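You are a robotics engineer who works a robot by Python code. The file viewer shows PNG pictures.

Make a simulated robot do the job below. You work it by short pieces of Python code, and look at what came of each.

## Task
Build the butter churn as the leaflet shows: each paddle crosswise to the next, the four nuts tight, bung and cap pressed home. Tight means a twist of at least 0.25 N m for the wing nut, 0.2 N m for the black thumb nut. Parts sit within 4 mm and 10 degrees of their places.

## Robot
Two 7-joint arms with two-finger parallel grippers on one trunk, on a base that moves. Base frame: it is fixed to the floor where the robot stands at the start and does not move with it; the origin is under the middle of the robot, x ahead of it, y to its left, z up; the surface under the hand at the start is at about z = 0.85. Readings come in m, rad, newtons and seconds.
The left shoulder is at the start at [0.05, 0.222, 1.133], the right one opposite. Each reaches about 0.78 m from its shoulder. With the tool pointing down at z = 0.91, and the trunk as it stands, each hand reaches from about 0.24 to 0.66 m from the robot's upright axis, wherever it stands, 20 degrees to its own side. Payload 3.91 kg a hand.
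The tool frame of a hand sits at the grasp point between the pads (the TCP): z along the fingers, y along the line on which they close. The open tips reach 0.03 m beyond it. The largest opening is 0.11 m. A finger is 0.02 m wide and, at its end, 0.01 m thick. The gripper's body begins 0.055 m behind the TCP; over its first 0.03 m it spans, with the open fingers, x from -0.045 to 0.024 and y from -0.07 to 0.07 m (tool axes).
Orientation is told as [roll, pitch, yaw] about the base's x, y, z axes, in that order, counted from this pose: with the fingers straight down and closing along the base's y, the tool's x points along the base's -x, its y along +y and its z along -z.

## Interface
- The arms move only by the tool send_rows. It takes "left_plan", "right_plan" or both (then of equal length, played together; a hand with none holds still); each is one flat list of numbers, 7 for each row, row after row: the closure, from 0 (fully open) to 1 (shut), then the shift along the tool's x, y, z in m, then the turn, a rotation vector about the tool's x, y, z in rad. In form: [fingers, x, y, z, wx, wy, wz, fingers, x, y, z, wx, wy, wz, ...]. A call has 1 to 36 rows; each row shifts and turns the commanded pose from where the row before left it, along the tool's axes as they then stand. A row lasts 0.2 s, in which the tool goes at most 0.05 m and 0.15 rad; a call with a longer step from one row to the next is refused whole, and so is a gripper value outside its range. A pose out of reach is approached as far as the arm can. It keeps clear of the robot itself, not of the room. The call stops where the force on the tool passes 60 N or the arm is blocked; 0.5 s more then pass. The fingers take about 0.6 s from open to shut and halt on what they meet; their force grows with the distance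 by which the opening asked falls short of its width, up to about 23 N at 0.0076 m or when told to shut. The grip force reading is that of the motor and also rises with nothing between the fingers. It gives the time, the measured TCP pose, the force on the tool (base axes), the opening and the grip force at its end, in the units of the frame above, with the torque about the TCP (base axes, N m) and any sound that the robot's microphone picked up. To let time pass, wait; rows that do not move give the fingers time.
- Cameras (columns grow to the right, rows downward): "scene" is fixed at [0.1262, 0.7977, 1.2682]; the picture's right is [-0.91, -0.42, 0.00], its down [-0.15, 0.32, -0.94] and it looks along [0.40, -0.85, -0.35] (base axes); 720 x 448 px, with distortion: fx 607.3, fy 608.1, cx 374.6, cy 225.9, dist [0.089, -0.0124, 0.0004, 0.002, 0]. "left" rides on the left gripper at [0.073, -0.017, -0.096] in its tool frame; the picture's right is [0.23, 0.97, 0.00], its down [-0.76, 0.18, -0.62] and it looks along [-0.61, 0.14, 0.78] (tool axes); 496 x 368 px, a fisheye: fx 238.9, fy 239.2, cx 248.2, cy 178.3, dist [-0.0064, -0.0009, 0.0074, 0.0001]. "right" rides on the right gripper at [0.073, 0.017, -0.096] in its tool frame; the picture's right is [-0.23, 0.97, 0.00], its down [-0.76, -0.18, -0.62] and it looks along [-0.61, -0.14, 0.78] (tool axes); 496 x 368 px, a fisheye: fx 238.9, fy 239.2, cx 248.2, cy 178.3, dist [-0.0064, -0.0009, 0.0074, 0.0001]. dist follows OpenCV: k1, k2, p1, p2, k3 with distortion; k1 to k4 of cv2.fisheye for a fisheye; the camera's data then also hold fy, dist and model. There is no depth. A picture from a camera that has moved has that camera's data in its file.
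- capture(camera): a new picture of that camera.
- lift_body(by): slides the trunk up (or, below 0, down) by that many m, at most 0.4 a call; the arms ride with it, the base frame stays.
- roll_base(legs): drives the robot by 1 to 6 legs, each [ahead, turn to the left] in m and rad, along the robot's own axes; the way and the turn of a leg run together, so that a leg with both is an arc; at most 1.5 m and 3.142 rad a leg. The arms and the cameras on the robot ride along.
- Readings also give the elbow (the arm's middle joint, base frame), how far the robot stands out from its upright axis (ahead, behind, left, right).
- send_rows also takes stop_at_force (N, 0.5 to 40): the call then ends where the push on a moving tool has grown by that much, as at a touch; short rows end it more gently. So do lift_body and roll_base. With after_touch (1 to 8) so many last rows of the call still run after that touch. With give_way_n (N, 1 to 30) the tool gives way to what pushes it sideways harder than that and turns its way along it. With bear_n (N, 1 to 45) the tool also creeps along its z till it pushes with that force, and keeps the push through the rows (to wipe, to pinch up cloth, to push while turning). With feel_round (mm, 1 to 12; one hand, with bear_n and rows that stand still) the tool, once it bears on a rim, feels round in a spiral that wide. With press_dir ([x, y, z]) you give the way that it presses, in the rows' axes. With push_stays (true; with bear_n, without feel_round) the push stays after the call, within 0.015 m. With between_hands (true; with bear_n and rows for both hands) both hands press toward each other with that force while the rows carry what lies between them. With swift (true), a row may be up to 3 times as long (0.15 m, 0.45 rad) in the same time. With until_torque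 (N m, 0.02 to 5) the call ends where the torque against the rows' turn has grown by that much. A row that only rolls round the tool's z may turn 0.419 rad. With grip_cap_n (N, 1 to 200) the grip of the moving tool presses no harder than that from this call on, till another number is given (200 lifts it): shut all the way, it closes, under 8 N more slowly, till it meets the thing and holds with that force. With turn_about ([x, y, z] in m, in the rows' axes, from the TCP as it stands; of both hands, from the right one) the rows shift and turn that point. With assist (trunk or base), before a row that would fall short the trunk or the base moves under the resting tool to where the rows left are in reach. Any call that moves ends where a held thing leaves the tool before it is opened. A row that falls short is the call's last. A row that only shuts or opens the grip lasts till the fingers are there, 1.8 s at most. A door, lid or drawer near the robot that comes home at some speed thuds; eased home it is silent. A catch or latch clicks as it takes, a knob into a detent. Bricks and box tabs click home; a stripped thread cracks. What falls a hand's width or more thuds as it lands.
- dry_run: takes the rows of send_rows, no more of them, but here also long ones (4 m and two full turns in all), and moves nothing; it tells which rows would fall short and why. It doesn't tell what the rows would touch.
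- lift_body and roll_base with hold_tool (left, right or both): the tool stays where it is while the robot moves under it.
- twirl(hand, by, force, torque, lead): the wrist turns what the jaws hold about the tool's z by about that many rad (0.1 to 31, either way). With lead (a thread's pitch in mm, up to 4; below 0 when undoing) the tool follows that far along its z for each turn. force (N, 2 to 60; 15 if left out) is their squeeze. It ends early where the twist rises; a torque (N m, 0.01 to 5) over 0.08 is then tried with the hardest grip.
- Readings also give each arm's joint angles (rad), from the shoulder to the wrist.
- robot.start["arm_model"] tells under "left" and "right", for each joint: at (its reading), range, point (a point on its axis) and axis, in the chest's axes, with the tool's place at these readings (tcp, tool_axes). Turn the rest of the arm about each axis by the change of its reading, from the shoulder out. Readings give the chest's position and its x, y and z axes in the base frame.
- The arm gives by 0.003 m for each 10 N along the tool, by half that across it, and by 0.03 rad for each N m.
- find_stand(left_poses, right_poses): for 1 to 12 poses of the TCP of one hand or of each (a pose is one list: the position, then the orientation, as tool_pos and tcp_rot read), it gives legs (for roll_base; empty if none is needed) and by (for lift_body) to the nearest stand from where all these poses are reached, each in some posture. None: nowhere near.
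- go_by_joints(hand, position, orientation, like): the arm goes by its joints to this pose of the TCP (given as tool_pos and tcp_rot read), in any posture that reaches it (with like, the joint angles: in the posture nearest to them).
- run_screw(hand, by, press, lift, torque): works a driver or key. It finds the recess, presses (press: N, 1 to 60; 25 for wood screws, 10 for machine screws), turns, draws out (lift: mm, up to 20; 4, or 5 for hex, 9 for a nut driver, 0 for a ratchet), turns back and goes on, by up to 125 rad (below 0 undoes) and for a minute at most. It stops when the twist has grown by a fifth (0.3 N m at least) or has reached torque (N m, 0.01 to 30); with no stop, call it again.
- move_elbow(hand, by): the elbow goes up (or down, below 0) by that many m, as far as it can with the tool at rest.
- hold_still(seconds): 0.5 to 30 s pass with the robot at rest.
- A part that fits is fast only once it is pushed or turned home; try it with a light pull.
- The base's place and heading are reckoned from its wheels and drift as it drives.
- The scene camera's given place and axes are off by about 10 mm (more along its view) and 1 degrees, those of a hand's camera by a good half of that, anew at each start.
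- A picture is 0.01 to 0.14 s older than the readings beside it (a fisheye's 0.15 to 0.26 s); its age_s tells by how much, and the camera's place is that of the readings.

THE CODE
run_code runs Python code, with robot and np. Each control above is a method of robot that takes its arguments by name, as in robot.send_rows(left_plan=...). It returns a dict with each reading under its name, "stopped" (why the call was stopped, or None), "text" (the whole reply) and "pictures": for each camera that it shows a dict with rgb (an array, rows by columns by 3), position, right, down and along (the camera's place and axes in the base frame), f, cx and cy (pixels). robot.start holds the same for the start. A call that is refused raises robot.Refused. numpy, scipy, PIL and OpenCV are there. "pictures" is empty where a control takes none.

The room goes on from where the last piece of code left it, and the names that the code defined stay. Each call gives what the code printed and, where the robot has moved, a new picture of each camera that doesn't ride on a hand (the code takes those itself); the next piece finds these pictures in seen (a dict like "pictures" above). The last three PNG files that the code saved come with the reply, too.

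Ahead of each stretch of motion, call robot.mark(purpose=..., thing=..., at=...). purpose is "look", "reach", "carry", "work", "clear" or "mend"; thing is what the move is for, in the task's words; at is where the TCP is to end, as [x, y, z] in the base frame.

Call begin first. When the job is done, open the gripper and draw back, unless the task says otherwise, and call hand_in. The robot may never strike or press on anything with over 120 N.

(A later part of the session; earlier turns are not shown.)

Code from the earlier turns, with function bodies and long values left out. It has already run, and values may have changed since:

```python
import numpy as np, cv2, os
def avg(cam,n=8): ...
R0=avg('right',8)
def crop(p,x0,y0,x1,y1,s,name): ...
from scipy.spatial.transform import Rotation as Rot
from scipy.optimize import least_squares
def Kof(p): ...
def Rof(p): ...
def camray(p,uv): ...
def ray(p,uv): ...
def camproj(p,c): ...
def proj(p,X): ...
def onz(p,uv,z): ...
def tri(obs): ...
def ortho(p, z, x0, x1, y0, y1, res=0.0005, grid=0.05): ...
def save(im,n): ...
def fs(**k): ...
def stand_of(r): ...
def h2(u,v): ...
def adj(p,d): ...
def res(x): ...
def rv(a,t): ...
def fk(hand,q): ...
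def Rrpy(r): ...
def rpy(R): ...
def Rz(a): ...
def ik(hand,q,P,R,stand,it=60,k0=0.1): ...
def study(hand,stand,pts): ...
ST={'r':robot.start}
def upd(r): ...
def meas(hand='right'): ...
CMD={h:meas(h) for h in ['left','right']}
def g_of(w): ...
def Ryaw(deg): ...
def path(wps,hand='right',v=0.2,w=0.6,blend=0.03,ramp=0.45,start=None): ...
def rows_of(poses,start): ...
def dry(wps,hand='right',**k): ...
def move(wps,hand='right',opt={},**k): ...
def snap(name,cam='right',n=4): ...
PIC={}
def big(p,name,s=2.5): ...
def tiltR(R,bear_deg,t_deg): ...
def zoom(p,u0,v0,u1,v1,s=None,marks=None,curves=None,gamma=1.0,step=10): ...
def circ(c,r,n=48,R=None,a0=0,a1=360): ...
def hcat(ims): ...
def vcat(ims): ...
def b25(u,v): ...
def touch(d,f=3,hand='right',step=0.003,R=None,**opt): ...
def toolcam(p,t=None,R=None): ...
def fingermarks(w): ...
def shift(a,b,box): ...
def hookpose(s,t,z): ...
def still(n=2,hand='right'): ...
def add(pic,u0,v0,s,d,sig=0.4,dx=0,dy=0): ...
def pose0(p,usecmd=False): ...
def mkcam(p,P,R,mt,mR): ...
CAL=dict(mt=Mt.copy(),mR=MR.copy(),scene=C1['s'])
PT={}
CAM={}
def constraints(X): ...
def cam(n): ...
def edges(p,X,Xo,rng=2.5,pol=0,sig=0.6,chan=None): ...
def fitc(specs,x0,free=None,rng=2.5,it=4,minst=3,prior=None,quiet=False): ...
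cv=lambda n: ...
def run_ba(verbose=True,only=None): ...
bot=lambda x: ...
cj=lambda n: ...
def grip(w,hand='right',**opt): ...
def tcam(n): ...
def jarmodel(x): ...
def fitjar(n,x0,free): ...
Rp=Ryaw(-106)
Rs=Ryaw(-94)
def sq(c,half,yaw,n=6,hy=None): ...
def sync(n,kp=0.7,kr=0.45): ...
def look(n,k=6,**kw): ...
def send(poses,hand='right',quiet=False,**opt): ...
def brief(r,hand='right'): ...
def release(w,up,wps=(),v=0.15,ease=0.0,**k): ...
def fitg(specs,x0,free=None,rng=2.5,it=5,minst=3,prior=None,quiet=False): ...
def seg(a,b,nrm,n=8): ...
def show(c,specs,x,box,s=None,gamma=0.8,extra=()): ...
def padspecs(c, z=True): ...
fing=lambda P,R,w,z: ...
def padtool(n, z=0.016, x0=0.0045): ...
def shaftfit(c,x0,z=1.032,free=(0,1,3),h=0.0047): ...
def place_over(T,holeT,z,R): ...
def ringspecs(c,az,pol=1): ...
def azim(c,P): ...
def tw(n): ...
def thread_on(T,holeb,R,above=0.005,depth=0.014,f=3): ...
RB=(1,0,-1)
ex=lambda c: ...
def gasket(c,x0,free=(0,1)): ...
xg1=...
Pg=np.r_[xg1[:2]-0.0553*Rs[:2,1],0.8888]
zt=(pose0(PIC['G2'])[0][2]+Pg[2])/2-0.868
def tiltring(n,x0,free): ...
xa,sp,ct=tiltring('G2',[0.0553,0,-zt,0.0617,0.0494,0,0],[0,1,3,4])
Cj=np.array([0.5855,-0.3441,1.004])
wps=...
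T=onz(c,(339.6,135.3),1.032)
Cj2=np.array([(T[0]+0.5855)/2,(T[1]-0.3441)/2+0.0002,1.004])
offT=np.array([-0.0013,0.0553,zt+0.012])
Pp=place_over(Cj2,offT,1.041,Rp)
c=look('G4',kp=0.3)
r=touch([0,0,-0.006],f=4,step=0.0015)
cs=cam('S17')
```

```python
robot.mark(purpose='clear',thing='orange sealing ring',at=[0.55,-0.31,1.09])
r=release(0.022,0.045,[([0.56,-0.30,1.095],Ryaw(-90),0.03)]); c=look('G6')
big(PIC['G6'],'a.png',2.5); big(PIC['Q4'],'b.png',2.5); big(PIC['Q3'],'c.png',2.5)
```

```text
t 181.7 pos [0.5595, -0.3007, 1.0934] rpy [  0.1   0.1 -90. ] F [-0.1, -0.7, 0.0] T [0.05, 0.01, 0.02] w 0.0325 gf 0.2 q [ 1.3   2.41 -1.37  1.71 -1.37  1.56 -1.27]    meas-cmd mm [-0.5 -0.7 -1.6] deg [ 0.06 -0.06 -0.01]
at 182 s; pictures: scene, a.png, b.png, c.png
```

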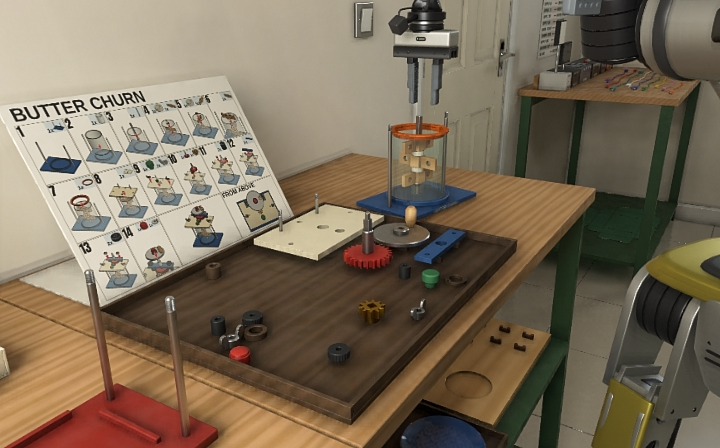

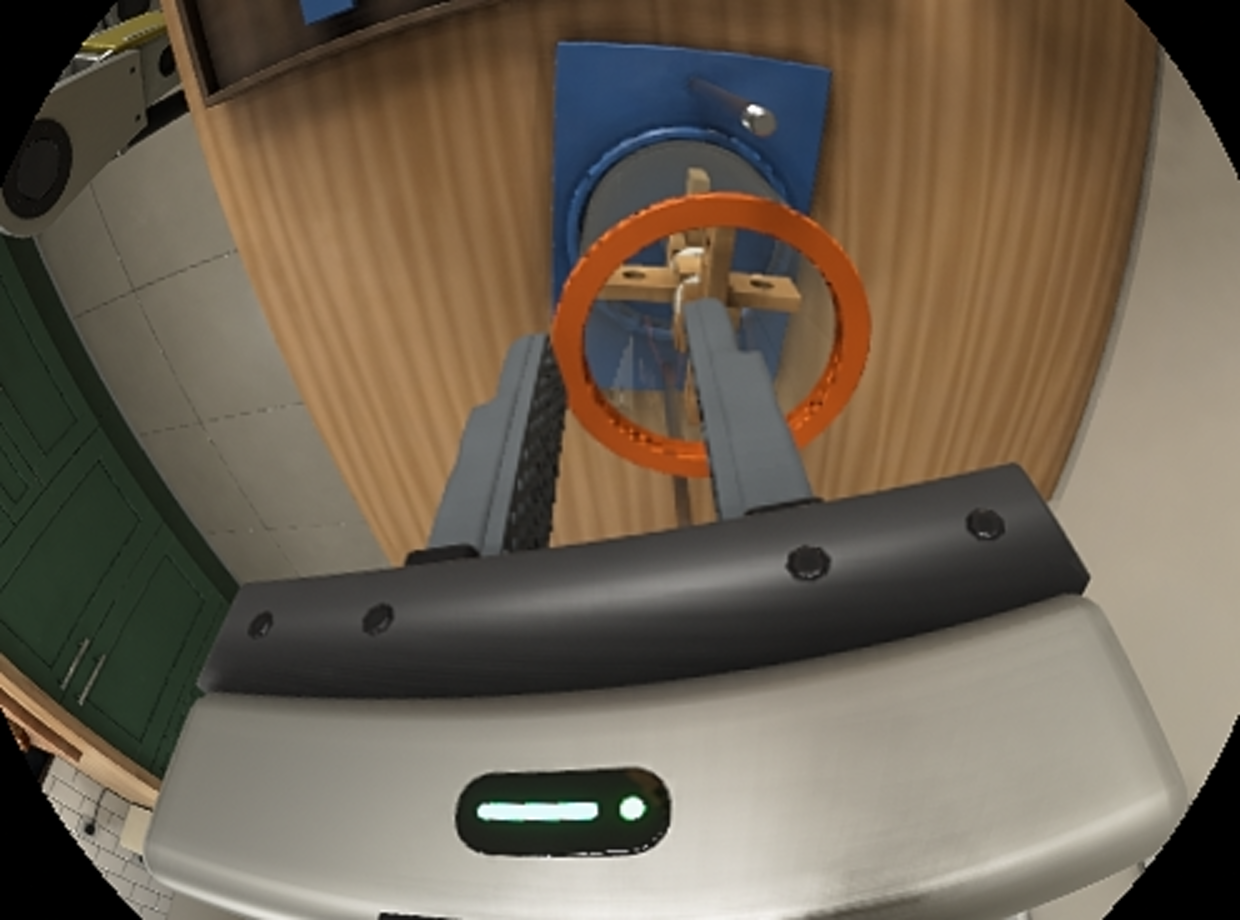

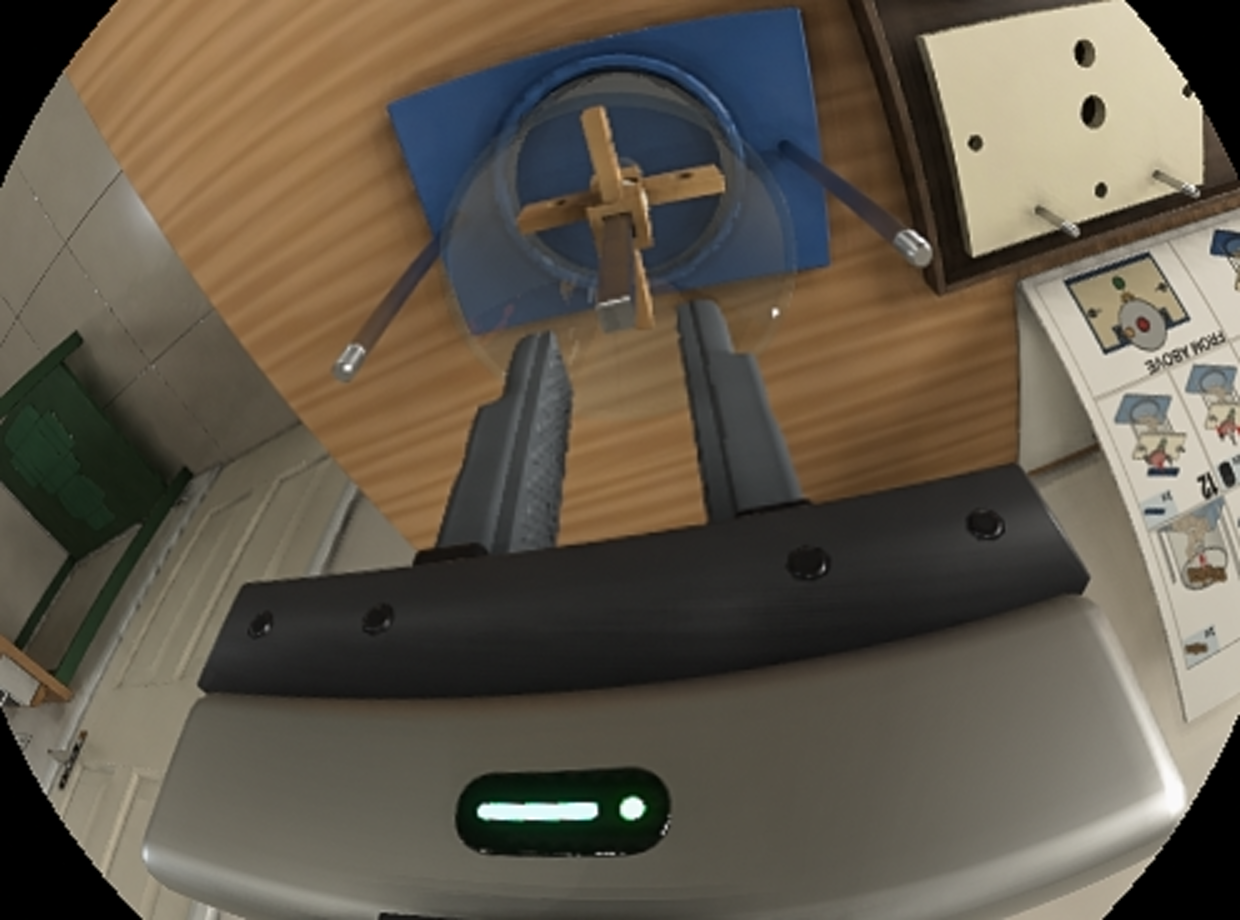

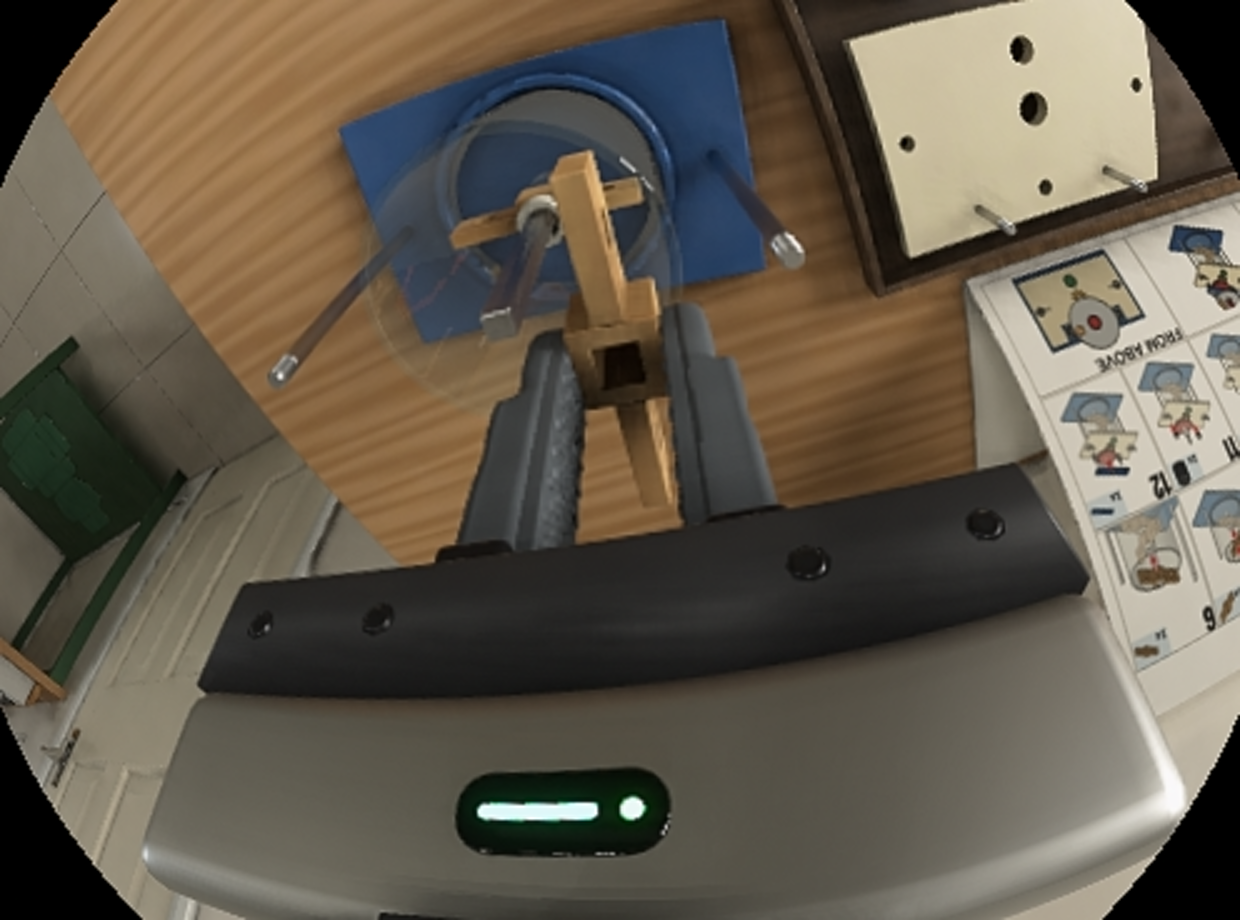

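```python
robot.mark(purpose='reach',thing='lid',at=[0.705,-0.0166,0.909])
Pa=PT['studLb']; Rl=Ryaw(-48)
wps=[([0.60,-0.22,1.09],Ryaw(-78),0.03),([0.695,-0.035,1.0],Rl),([Pa[0],Pa[1],0.965],Rl)]
r=dry(wps)
if 'every row' in r['text']:
    r=move(wps); c=look('L1',8); big(PIC['L1'],'a.png',2.5)
save(vcat([hcat([zoom(cam('Q4'),125,125,160,160,s=12,gamma=0.8),zoom(cam('Q4'),345,80,380,115,s=12,gamma=0.8),zoom(cam('G6'),285,30,320,65,s=12,gamma=0.8)]),hcat([zoom(cam('Q3'),95,128,130,163,s=12,gamma=0.8),zoom(cam('Q3'),298,82,333,117,s=12,gamma=0.8),zoom(cam('K1'),273,0,308,35,s=12,gamma=0.8)])]),'b.png')
```

```text
13 rows; every row is in reach
t 184.8 pos [0.7041, -0.0155, 0.9641] rpy [  0.1   0.2 -47.8] F [0.0, 0.0, -0.3] T [0.04, 0.01, 0.04] w 0.0306 gf 0.1 q [ 1.12  1.43 -1.29  1.22 -1.57  1.39 -1.54]    meas-cmd mm [-0.9  1.1 -0.9] deg [0.17 0.07 0.22]
at 185 s; pictures: scene, a.png, b.png
```

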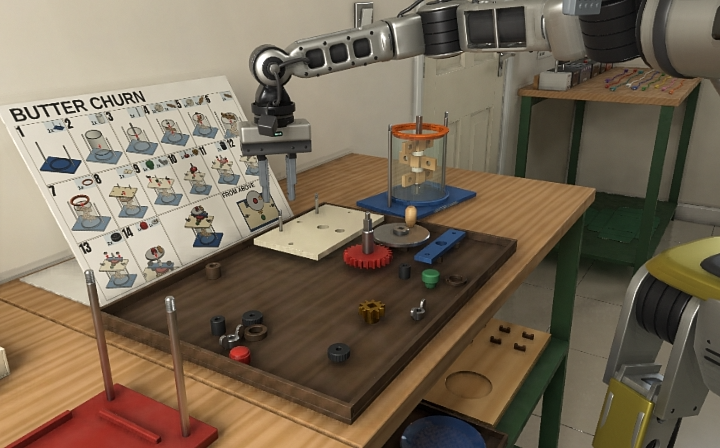

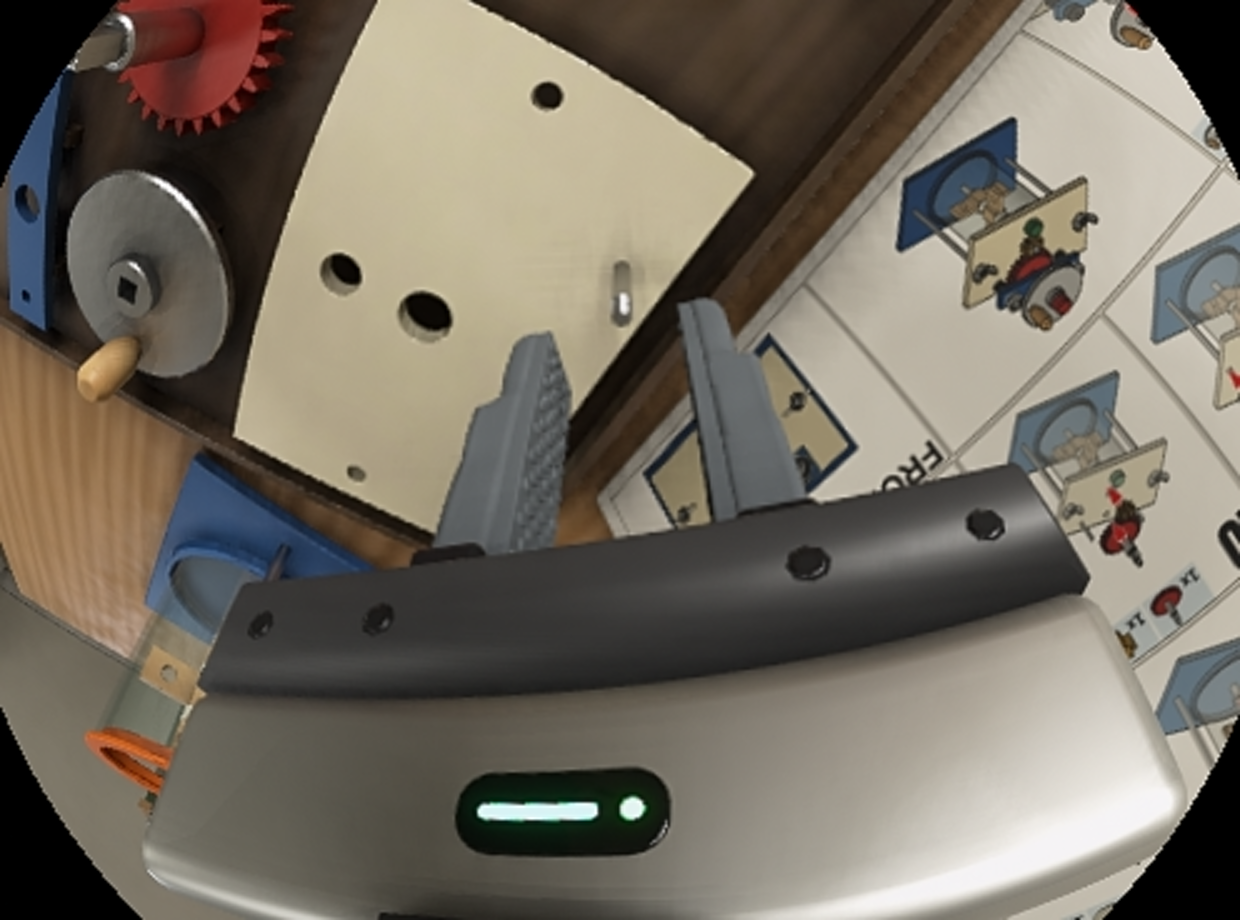

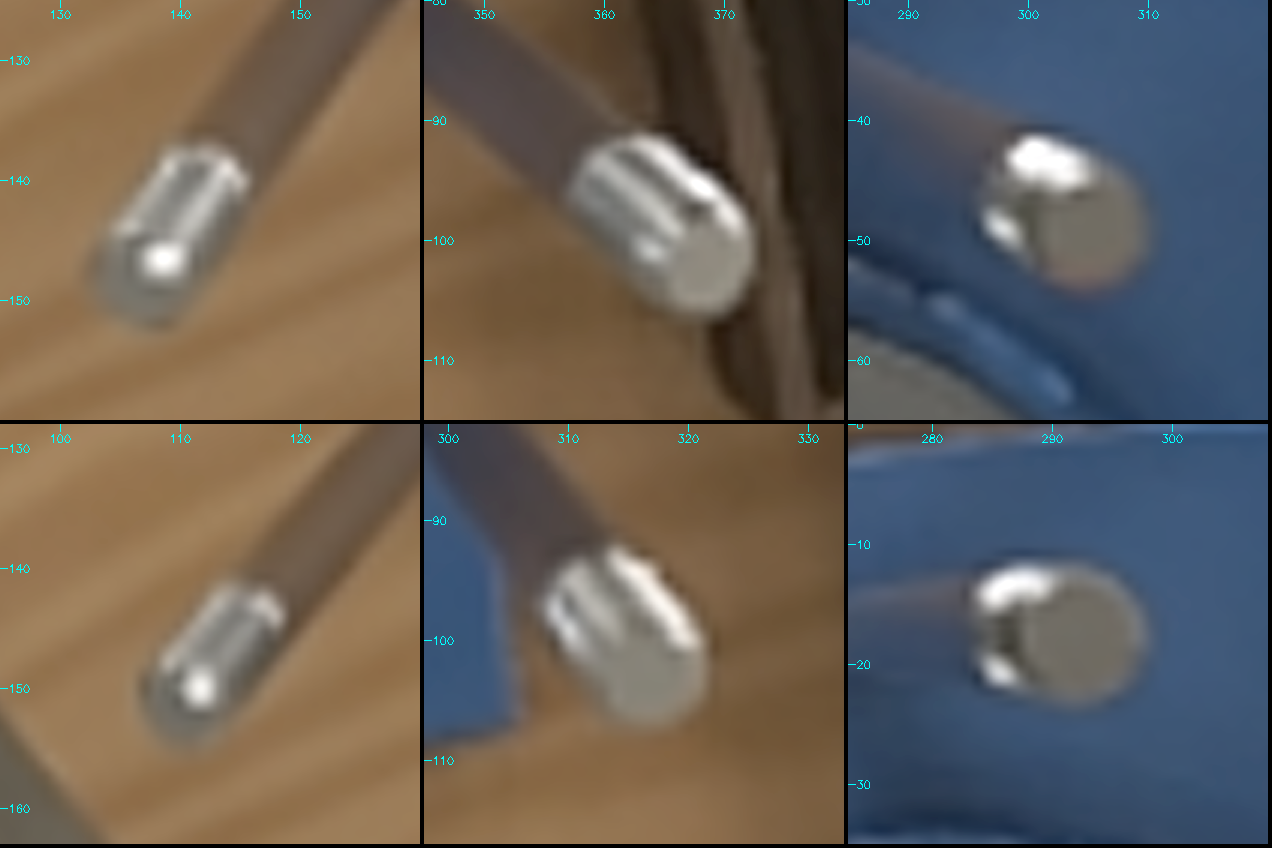

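```python
# mask of the gripper in the right picture (body only, plus fingers by opening)
def gripmask(w):
    m=np.zeros((368,496),np.uint8)
    cv2.fillPoly(m,[np.int32([[92,230],[200,215],[410,180],[440,230],[496,368],[40,368],[70,275]])],1)
    tc=toolcam(R0,CAL['mt'],CAL['mR'])
    for s in(-1,1):
        for z0,z1,th in((0.031,0.0,0.011),(0.006,-0.055,0.018)):
            X=[[x,s*(w/2+y),z] for x in(-0.0105,0.0105) for y in(0,th) for z in np.linspace(z0,z1,4)]
            cv2.fillConvexPoly(m,cv2.convexHull(np.round(proj(tc,X)).astype(np.int32)),1)
    yy,xx=np.mgrid[:368,:496]; m[np.hypot(xx-248,yy-178)>255]=1
    return cv2.dilate(m,np.ones((5,5),np.uint8))
def lidgeo(g,camloc):
    """edges of the lid in its own frame (x back, y along); g: a, front, back, rod y, r rod, r mid, bung x, r bung. list of (X, normal, pol)"""
    a,f,b,ry,rr,rm,bx,rb=g[:8]; out=[]; t=np.linspace(0.04,0.96,24)[:,None]
    for A,B,n in(((-f,-a),(-f,a),(-1,0)),((b,-a),(b,a),(1,0)),((-f,a),(b,a),(0,1)),((-f,-a),(b,-a),(0,-1))):
        X=np.r_[A,0]+t*(np.r_[B,0]-np.r_[A,0]); n=np.r_[n,0.]
        if (camloc-X[0])@n<-0.004: out.append((X,np.tile(n,(len(X),1)),-1))
    for cx,cy,r in((0,ry,rr),(0,-ry,rr),(0,0,rm),(bx,0,rb)):
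        d=camloc-[cx,cy,0]; az=np.degrees(np.arctan2(d[1],d[0])); sp=170 if np.hypot(d[0],d[1])/d[2]>0.2 else 170
        X=circ([cx,cy,0],r,24,None,0,360); out.append((X,(X-[cx,cy,0])/r,1))
    return out
def basegeo(g,camloc):
    a,b=g[:2]; out=[]; t=np.linspace(0.03,0.97,24)[:,None]
    for A,B,n in(((-b,-a),(-b,a),(-1,0)),((b,-a),(b,a),(1,0)),((-b,a),(b,a),(0,1)),((-b,-a),(b,-a),(0,-1))):
        X=np.r_[A,0]+t*(np.r_[B,0]-np.r_[A,0]); n=np.r_[n,0.]
        if (camloc-X[0])@n>0.0: X=X+[0,0,-0.0092]
        out.append((X,np.tile(n,(len(X),1)),1))
    return out
def T6(x): return Rot.from_rotvec([x[4],x[5],0]).as_matrix()@Rz(x[3]),np.array(x[:3])
def world_edges(geo,g,x,c):
    R,t=T6(x); return [(X@R.T+t,N@R.T,pol) for X,N,pol in geo(g,R.T@(c['position']-t))]
def find_edges(c,E,mask,rng,chan,minst):
    out=[]
    for X,N,pol in E:
        e=edges(c,X,X+N*0.0005,rng,pol,chan=chan); uv=np.round(e[0]).astype(int)
        ok=(e[2]>minst); ok&=mask[np.clip(uv[:,1],0,367),np.clip(uv[:,0],0,495)]==0; out.append((e[0],e[1],ok))
    return out
def edge_res(c,E,D): 
    return np.concatenate([np.sum((proj(c,X)-d[0])*d[1],1)[d[2]] for (X,N,pol),d in zip(E,D)]+[np.zeros(0)])
LP=['C1','C2','K2','P1','Q3','Q4','L1']; BP=['B1','B2','C1','J4','K1','Q3','Q4','G6','K7','T4','K5']
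RODS=[('Q4',-1,(136.7,148.8)),('Q4',1,(368.0,102.3)),('Q3',-1,(110.3,151.7)),('Q3',1,(317.0,102.7)),('G6',1,(305.3,49.4)),('K1',1,(292.5,17.7))]
SH=[('K7',(248.7,130.6)),('Q3',(199.0,129.6)),('Q4',(246.8,125.3)),('T4',(247.3,126.3))]
pn=sorted(set(LP+BP)); C0_={n:cam(n) for n in pn}; MK={n:gripmask(PIC[n]['w']) for n in pn}
xl=np.array([*PT['lid_c'],np.radians(-4.15),0,0]); gl=np.array([0.1068,0.0645,0.068,0.0906,0.005,0.0095,-0.0363,0.0078])
xB=np.array([0.5849,-0.344,0.8607,np.radians(-16),0,0]); gB=np.array([0.109,0.074,1.0285])
x=np.r_[xl[:4],gl,xB[:4],gB,0.586,-0.3438,1.032,np.zeros(6),np.zeros(6*len(pn))]
def unpack(x):
    mt=CAL['mt']+x[22:25]; mR=Rot.from_rotvec(x[25:28]).as_matrix()@CAL['mR']
    C={n:mkcam(PIC[n],C0_[n]['P']+x[28+6*i:31+6*i],Rot.from_rotvec(x[31+6*i:34+6*i]).as_matrix()@C0_[n]['R'],mt,mR) for i,n in enumerate(pn)}
    return np.r_[x[:4],0,0],x[4:12],np.r_[x[12:16],0,0],x[16:19],C,mt,mR
tc0=toolcam(R0,CAL['mt'],CAL['mR']); FX=[[0.0096,y,0.029] for y in(-0.056,-0.02,0.02,0.056)]; FU=proj(tc0,FX)
for it in range(4):
    xl,gl,xB,gB,C,mt,mR=unpack(x); rng=[3,2.5,1.5,1.2][it]; Cf=dict(C); xlf,xBf=xl.copy(),xB.copy()
    loc=lambda x_,c:T6(x_)[0].T@(c['position']-x_[:3])
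    DL={n:find_edges(C[n],world_edges(lidgeo,gl,xl,C[n]),MK[n],rng,None,6) for n in LP}
    DB={n:find_edges(C[n],world_edges(basegeo,gB,xB,C[n]),MK[n],rng,(1,0,-1),20) for n in BP}
    def we(geo,g,x_,n,xf): R,t=T6(x_); return [(X@R.T+t,N,pol) for X,N,pol in geo(g,loc(xf,Cf[n]))]
    def res(x):
        xl,gl,xB,gB,C,mt,mR=unpack(x); R,t=T6(xB); d=x[28:].reshape(-1,6)
        o=[edge_res(C[n],we(lidgeo,gl,xl,n,xlf),DL[n])/0.5 for n in LP]+[edge_res(C[n],we(basegeo,gB,xB,n,xBf),DB[n])/0.5 for n in BP]
        o+=[(proj(C[n],R@[0,s*gl[3],gB[2]-t[2]]+t)[0]-uv)/0.3 for n,s,uv in RODS]+[(proj(C[n],x[19:22])[0]-uv)/0.3 for n,uv in SH]
        o+=[(proj(toolcam(R0,mt,mR),FX)-FU).ravel()/0.3,x[22:25]/0.001,x[25:28]/0.002,(d[:,:3]/0.0005).ravel(),(d[:,3:]/0.0012).ravel()]
        return np.concatenate(o)
    s=least_squares(res,x,loss='soft_l1',x_scale=0.001,max_nfev=8); x=s.x
    print(it,len(s.fun),np.median(np.abs(s.fun)))
xl,gl,xB,gB,C,mt,mR=unpack(x); sd=np.sqrt(np.diag(np.linalg.inv(s.jac.T@s.jac)))
print('lid',xl,np.degrees(xl[3]),gl,'\nbase',xB,np.degrees(xB[3]),gB,'shaft',x[19:22],'\nmount',x[22:25]*1e3,np.degrees(x[25:28]),'\nsd',np.round(sd[:28]*1e3,2))
for i,n in enumerate(pn): print(n,np.round(x[28+6*i:31+6*i]*1e3,1),np.round(np.degrees(x[31+6*i:34+6*i]),2),end='; ')
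R,t=T6(xB); print([np.round(proj(C[n],R@[0,s_*gl[3],gB[2]-t[2]]+t)[0]-uv,1) for n,s_,uv in RODS])
save(zoom(C['L1'],80,0,320,220,s=4.5,curves=[proj(C['L1'],e[0]) for e in world_edges(lidgeo,gl,xl,C['L1'])]),'a.png')
save(zoom(C['Q4'],120,0,490,160,s=4,curves=[proj(C['Q4'],e[0]) for e in world_edges(lidgeo,gl,xl,C['Q4'])+world_edges(basegeo,gB,xB,C['Q4'])]),'b.png')
```

```text
0 1239 0.3191905225697918
1 1239 0.18472509286684352
2 1231 0.19321522908164748
3 1237 0.19701485723078013
lid [ 0.6503 -0.0647  0.8782 -0.0734  0.      0.    ] -4.2051278735302136 [ 0.1054  0.0639  0.0683  0.0901  0.0046  0.0102 -0.036   0.0083] 
base [ 0.5851 -0.3435  0.8614 -0.2824  0.      0.    ] -16.18273775241345 [0.1099 0.0748 1.0281] shaft [ 0.5861 -0.3438  1.0315] 
mount [ 0.0626 -0.6889  0.0322] [-0.2926 -0.0525  0.0282] 
sd [0.26 0.32 0.47 1.2  0.2  0.14 0.14 0.12 0.05 0.08 0.12 0.07 0.25 0.3  0.65 1.09 0.21 0.15 0.52 0.26 0.4  0.71 0.22 0.2  0.31 1.07 0.97 0.92]
B1 [0.1 0.  1. ] [ 0.01 -0.02 -0.01]; B2 [-0.2  0.1  0.3] [ 0.    0.01 -0.02]; C1 [-0.1  0.6 -0.9] [0.15 0.02 0.08]; C2 [-0.1  0.4 -1. ] [0.04 0.01 0.03]; G6 [-0.3  0.1 -0.3] [-0.05  0.01  0.01]; J4 [ 0.1 -0.2  0.2] [-0.01 -0.01 -0.02]; K1 [-0.8 -0.1 -0.4] [-0.04 -0.02  0.01]; K2 [-0.2 -0.2  0.5] [-0.04  0.02 -0.  ]; K5 [ 0.1 -0.7  0.8] [-0.02 -0.    0.01]; K7 [ 0.1 -0.2 -0.4] [-0.02 -0.04  0.  ]; L1 [0.5 0.6 0.1] [ 0.04 -0.   -0.28]; P1 [-0.1 -0.1  0.1] [-0.  0. -0.]; Q3 [-0.  -0.4  0.2] [ 0.14  0.13 -0.04]; Q4 [ 0.5  0.3 -1.5] [-0.13 -0.05  0.02]; T4 [0.4 0.  0.2] [-0.03 -0.02 -0.  ]; [array([0., 0.]), array([ 0.3, -0.3]), array([-0.1,  0.1]), array([-0.5,  0.3]), array([-0.1, -0.4]), array([-0.4,  0. ])]
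at 185 s; pictures: a.png, b.png
```

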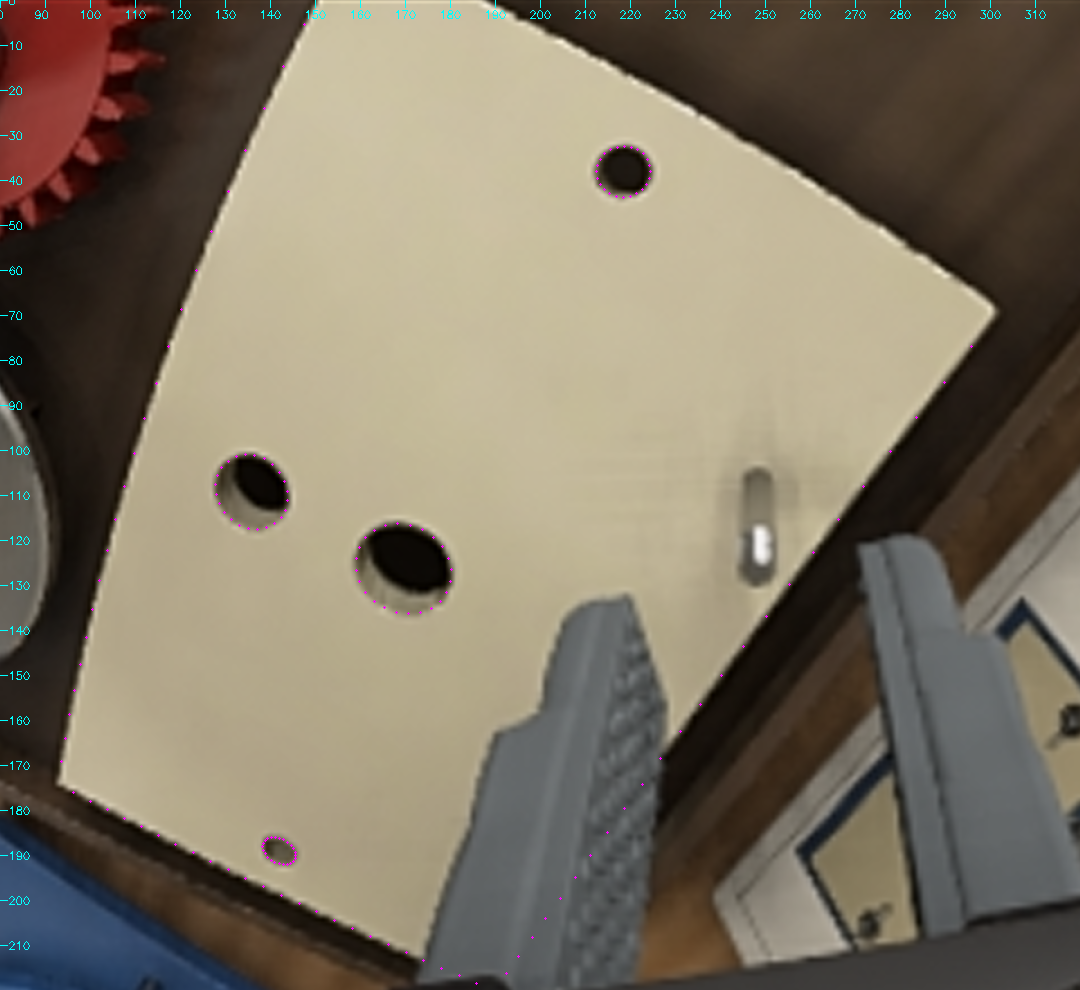

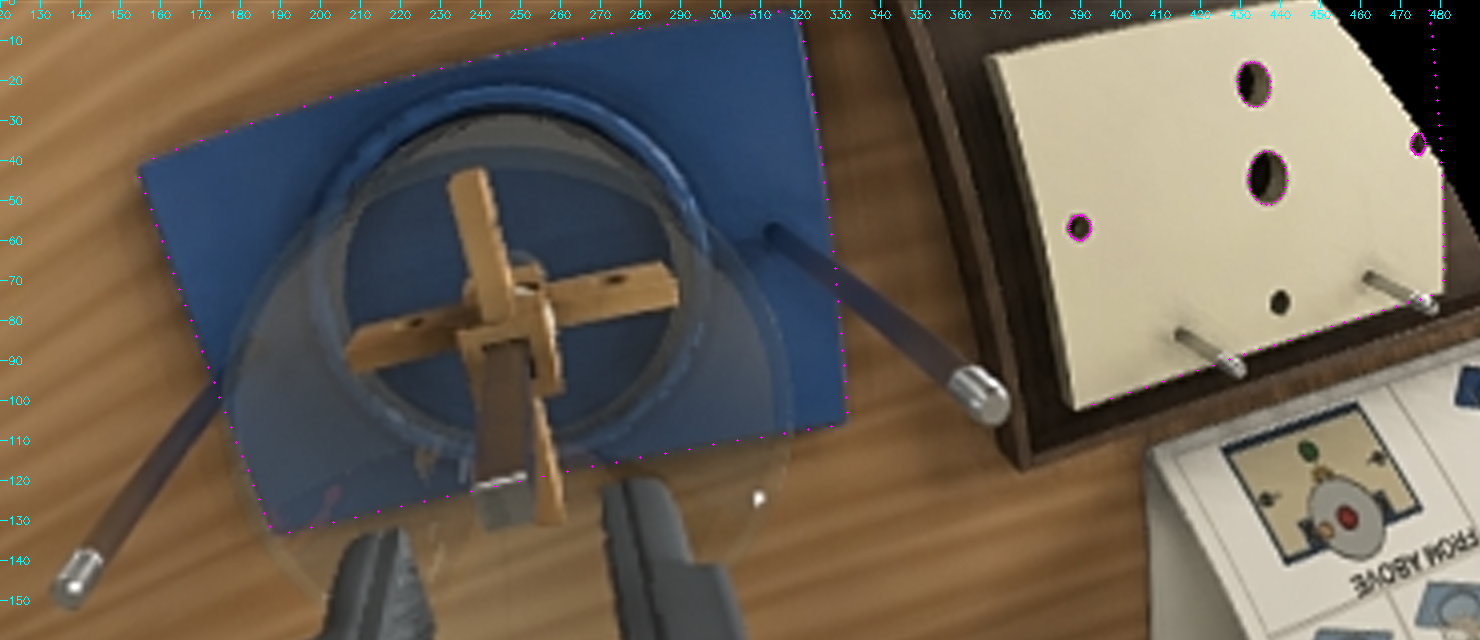

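```python
CAL['mt'],CAL['mR']=mt,mR
for n in list(CAM):
    if n in C: CAM[n]=C[n]
    elif n!='S': CAM[n]=mkcam(PIC[n],CAM[n]['P'],CAM[n]['R'],mt,mR)
c=CAM['L1']; CMD['right']=(c['P'],c['R']); LIDX,LIDG,BASEX,BASEG=xl.copy(),gl.copy(),xB.copy(),gB.copy()
sb=onz(c,(248.6,107.2),0.8782); st=onz(c,(248.2,126.6),0.916); print(sb,st,T6(xl)[0].T@(sb-xl[:3]))
Pg=np.r_[(sb[:2]+st[:2])/2,0.9100]
d=xl[:2]+0.003*T6(xl)[0][:2,0]-Pg[:2]; yawl=np.degrees(np.arctan2(-d[1],-d[0]))-90; print(yawl); Rl=Ryaw(yawl)
r=move([(Pg+[0,0,0.035],Rl,0.02),(Pg,Rl,0.016)],v=0.08,ramp=0.35)
r=grip(0); snap('L2')
def lidtool(n,x0,free=(0,1,2,3,4,5),rngs=(4,3,2,1.3)):
    c=tw(n); x=np.array(x0,float); free=list(free); mk=gripmask(PIC[n]['w']); xf=x.copy(); cl=T6(xf)[0].T@(c['position']-xf[:3]); G=lidgeo(LIDG,cl)
    we=lambda x:[(X@T6(x)[0].T+x[:3],N@T6(x)[0].T,p) for X,N,p in G]
    for rng in rngs:
        D=find_edges(c,we(x),mk,rng,None,6)
        def res(y): xx=x.copy(); xx[free]=y; return edge_res(c,we(xx),D)
        s=least_squares(res,x[free],loss='cauchy',f_scale=0.4,x_scale=0.001); x[free]=s.x
    print('lid in tool',np.round(x[:3],4),'deg',np.round(np.degrees(x[3:]),2),'n',len(s.fun),'med',np.round(np.median(np.abs(s.fun)),2))
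    return x,zoom(c,40,0,340,235,s=3.3,curves=[proj(c,e[0]) for e in we(x)])
Rw0=Ryaw(-90); Wt=Rw0@Rl.T
x0=np.r_[Wt@(xl[:3]-Pg),xl[3]-np.radians(yawl+90),0,0]
xt2,i2=lidtool('L2',x0)
robot.mark(purpose='carry',thing='lid',at=[0.649,-0.307,1.048])
r=move([(Pg+[0,0,0.008],Rl)],v=0.02,ramp=0.3); snap('L3'); xt3,i3=lidtool('L3',xt2,rngs=(6,4,3,2,1.3))
save(i3,'a.png')
```

```text
[ 0.7055 -0.0157  0.8782] [ 0.7051 -0.0158  0.916 ] [ 0.0514  0.0529 -0.    ]
-46.63357915772291
t 186.3 pos [0.7051, -0.0157, 0.9096] rpy [  0.    0.1 -46.4] F [-0.6, -0.8, 0.0] T [0.0, 0.03, -0.01] w 0.0157 gf 0.1 q [ 1.01  1.37 -1.33  1.15 -1.54  1.25 -1.6 ]    meas-cmd mm [-0.2  0.1 -0.4] deg [0.04 0.04 0.28]
t 186.8 pos [0.7049, -0.0156, 0.9095] rpy [  0.    0.1 -46.4] F [-0.5, -1.0, -0.7] T [-0.04, 0.01, 0.01] w 0.0056 gf 22.9 q [ 1.01  1.37 -1.33  1.15 -1.54  1.25 -1.6 ]    meas-cmd mm [-0.4  0.2 -0.5] deg [0.04 0.04 0.28]
lid in tool [-0.0736  0.0029 -0.0321] deg [-48.03  -0.22  -0.05] n 123 med 0.2
t 188.2 pos [0.7049, -0.0163, 0.9178] rpy [  0.2  -0.2 -46.4] F [-0.4, 0.3, -4.0] T [0.14, -0.23, -0.02] w 0.0056 gf 23.1 q [ 1.03  1.38 -1.32  1.17 -1.55  1.27 -1.58]    meas-cmd mm [-0.4 -0.5 -0.2] deg [ 0.03 -0.28  0.28]
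lid in tool [-0.0735  0.003  -0.0325] deg [-48.04  -0.3   -0.31] n 124 med 0.11
at 188 s; pictures: scene, a.png
```

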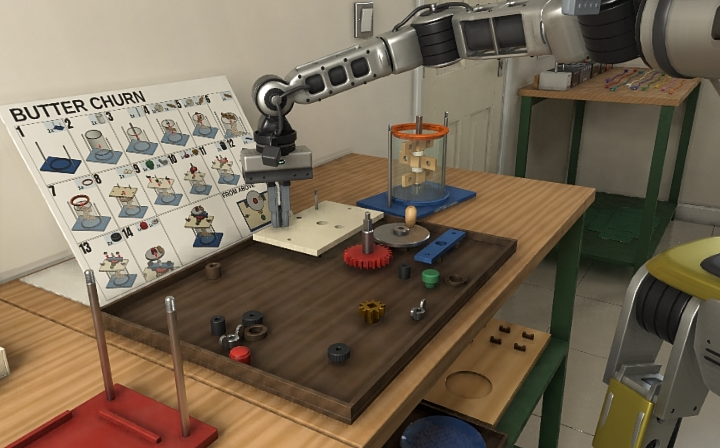

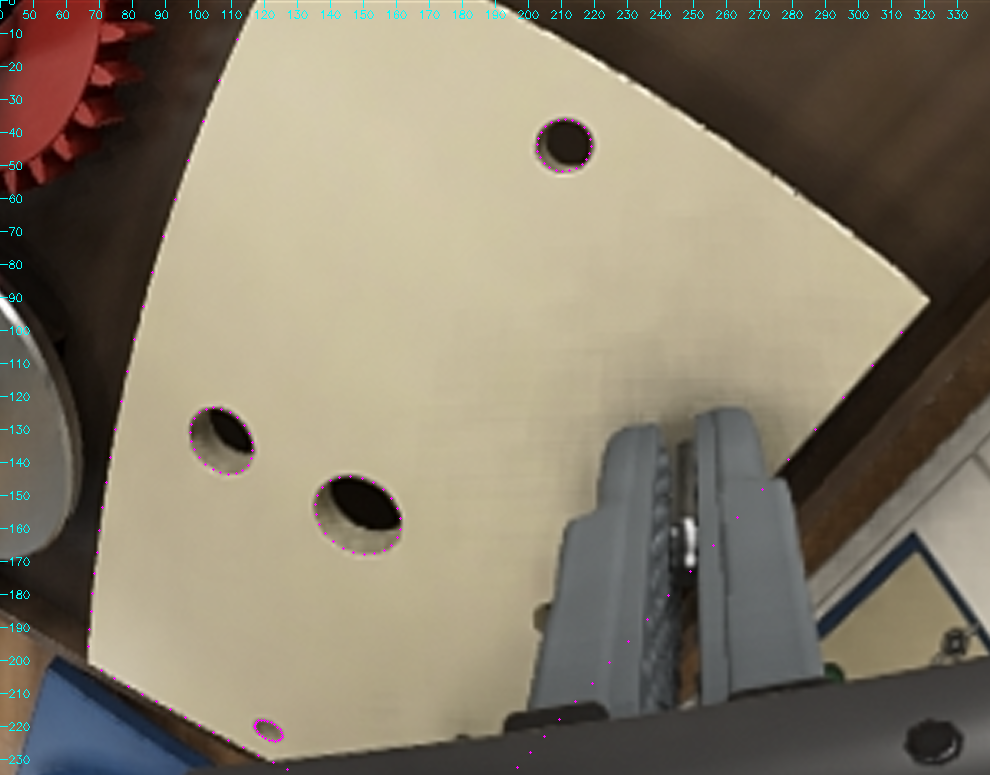

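```python
def lidpose(xt,z,dxy=(0,0),dyaw=0):
    # tool pose that puts the lid level-ish over the base, lid top at z
    yaw=np.degrees(BASEX[3])+dyaw-np.degrees(xt[3])-90; R=Ryaw(yaw); Wt=R@Rw0.T
    return np.r_[BASEX[:2]+dxy,z]-Wt@xt[:3],R
Pp,Rq=lidpose(xt3,1.062); print(Pp,np.degrees(rpy(Rq)))
wps=[(Pg+[0,0,0.05],Rl,None,0.1),([0.70,-0.04,1.105],Rl),([0.665,-0.22,1.112],Rq),(Pp+[0,0,0.012],Rq),(Pp,Rq,None,0.06)]
r=dry(wps,v=0.14)
if 'every row' in r['text']:
    r=move(wps,v=0.14); c=look('L4',10); xt4,i4=lidtool('L4',xt3)
    snap('S18','scene',10); cs=cam('S18'); RB_,tB=T6(BASEX); rodL=RB_@[0,0.0901,0.1667]+tB; rodR=RB_@[0,-0.0901,0.1667]+tB; Tn=np.array([0.5861,-0.3438,1.0315])
    save(hcat([zoom(c,192,25,232,65,s=14,gamma=0.6,curves=[proj(c,circ(rodL,0.0038,24))]),zoom(c,128,133,168,173,s=14,gamma=0.6,curves=[proj(c,sq(Tn,0.005,-16))])]),'a.png')
    save(zoom(cs,340,75,490,160,s=9,gamma=0.9),'b.png')
```

```text
[ 0.6491 -0.3072  1.0945] [  0.       0.     -58.1432]
22 rows; every row is in reach
t 192.9 pos [0.6512, -0.3089, 1.0935] rpy [  0.1  -0.1 -57.8] F [0.4, 0.1, -2.8] T [0.13, -0.21, 0.01] w 0.0056 gf 23.3 q [ 1.4   2.09 -1.33  1.27 -1.52  1.68 -1.96]    meas-cmd mm [ 2.1 -1.7 -1. ] deg [-0.02 -0.08  0.39]
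lid in tool [-0.0735  0.0036 -0.0326] deg [-48.46  -0.29  -0.27] n 124 med 0.19
at 193 s; pictures: scene, a.png, b.png
```

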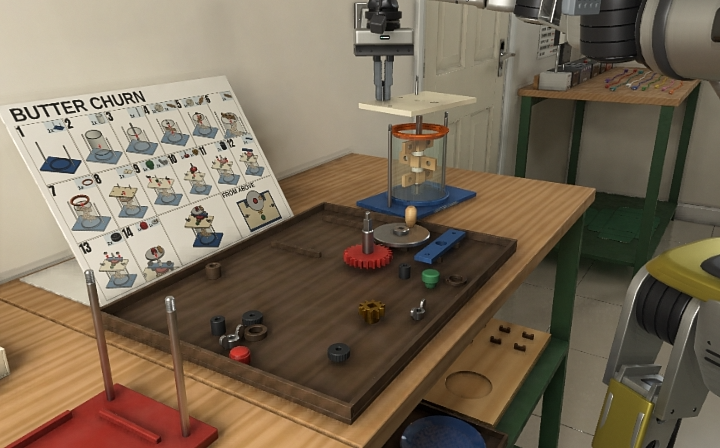

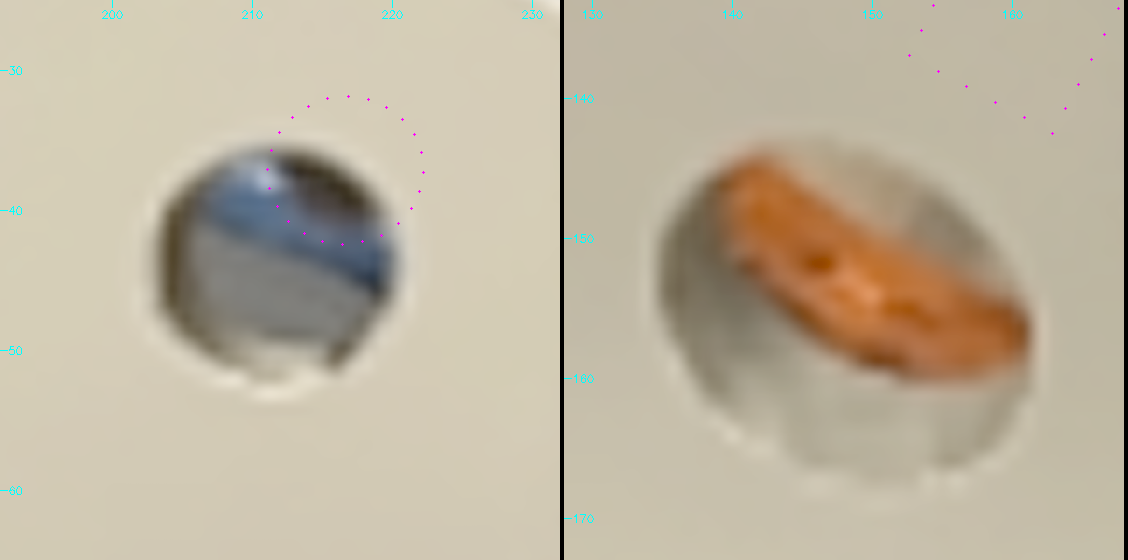

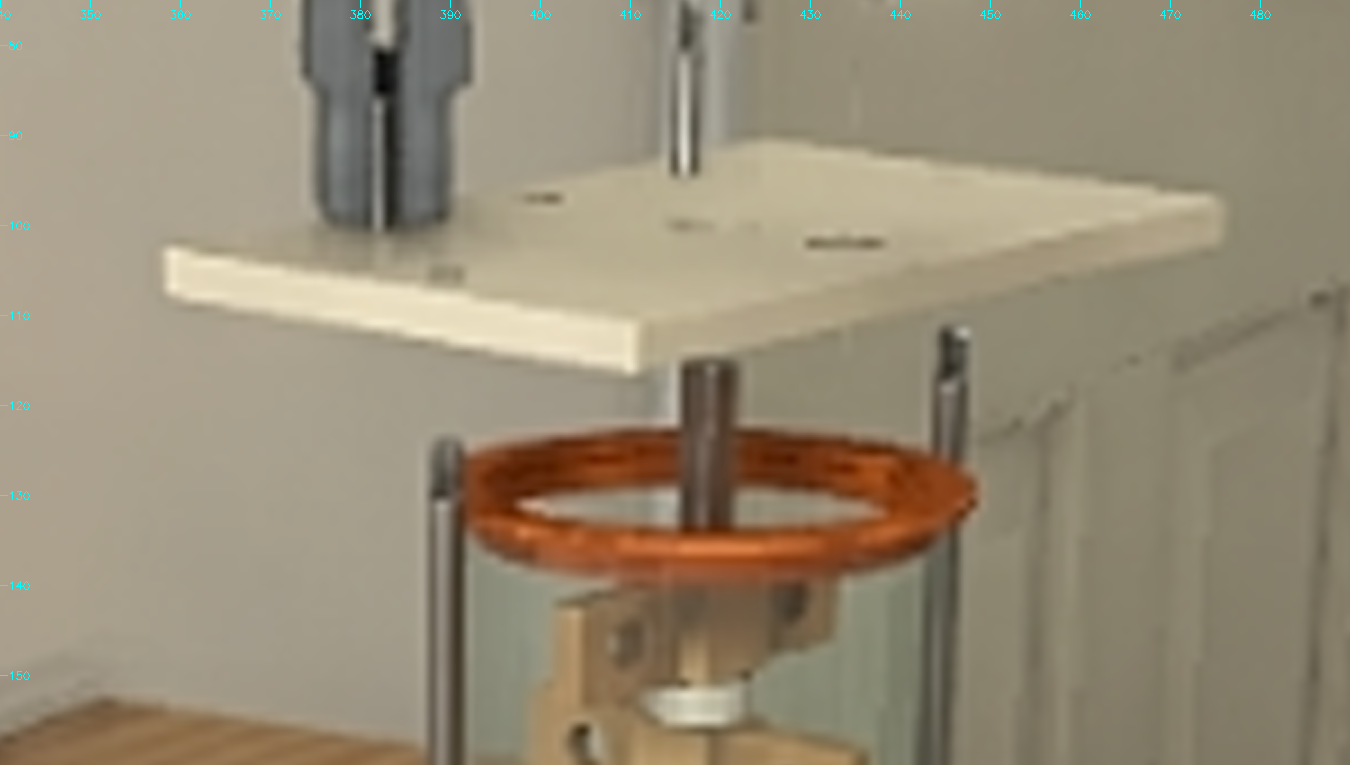

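```python
box=(0.36,0.95,-0.62,-0.10); rs=0.0008
oa=ortho(CAM['Q3'],0.8515,*box,rs,0); ob=ortho(CAM['L4'],0.8515,*box,rs,0); oc=ortho(CAM['G6'],0.8515,*box,rs,0)
save(hcat([oa,ob]),'a.png'); big(PIC['L4'],'b.png',2)
```

```text
at 193 s; pictures: a.png, b.png
```

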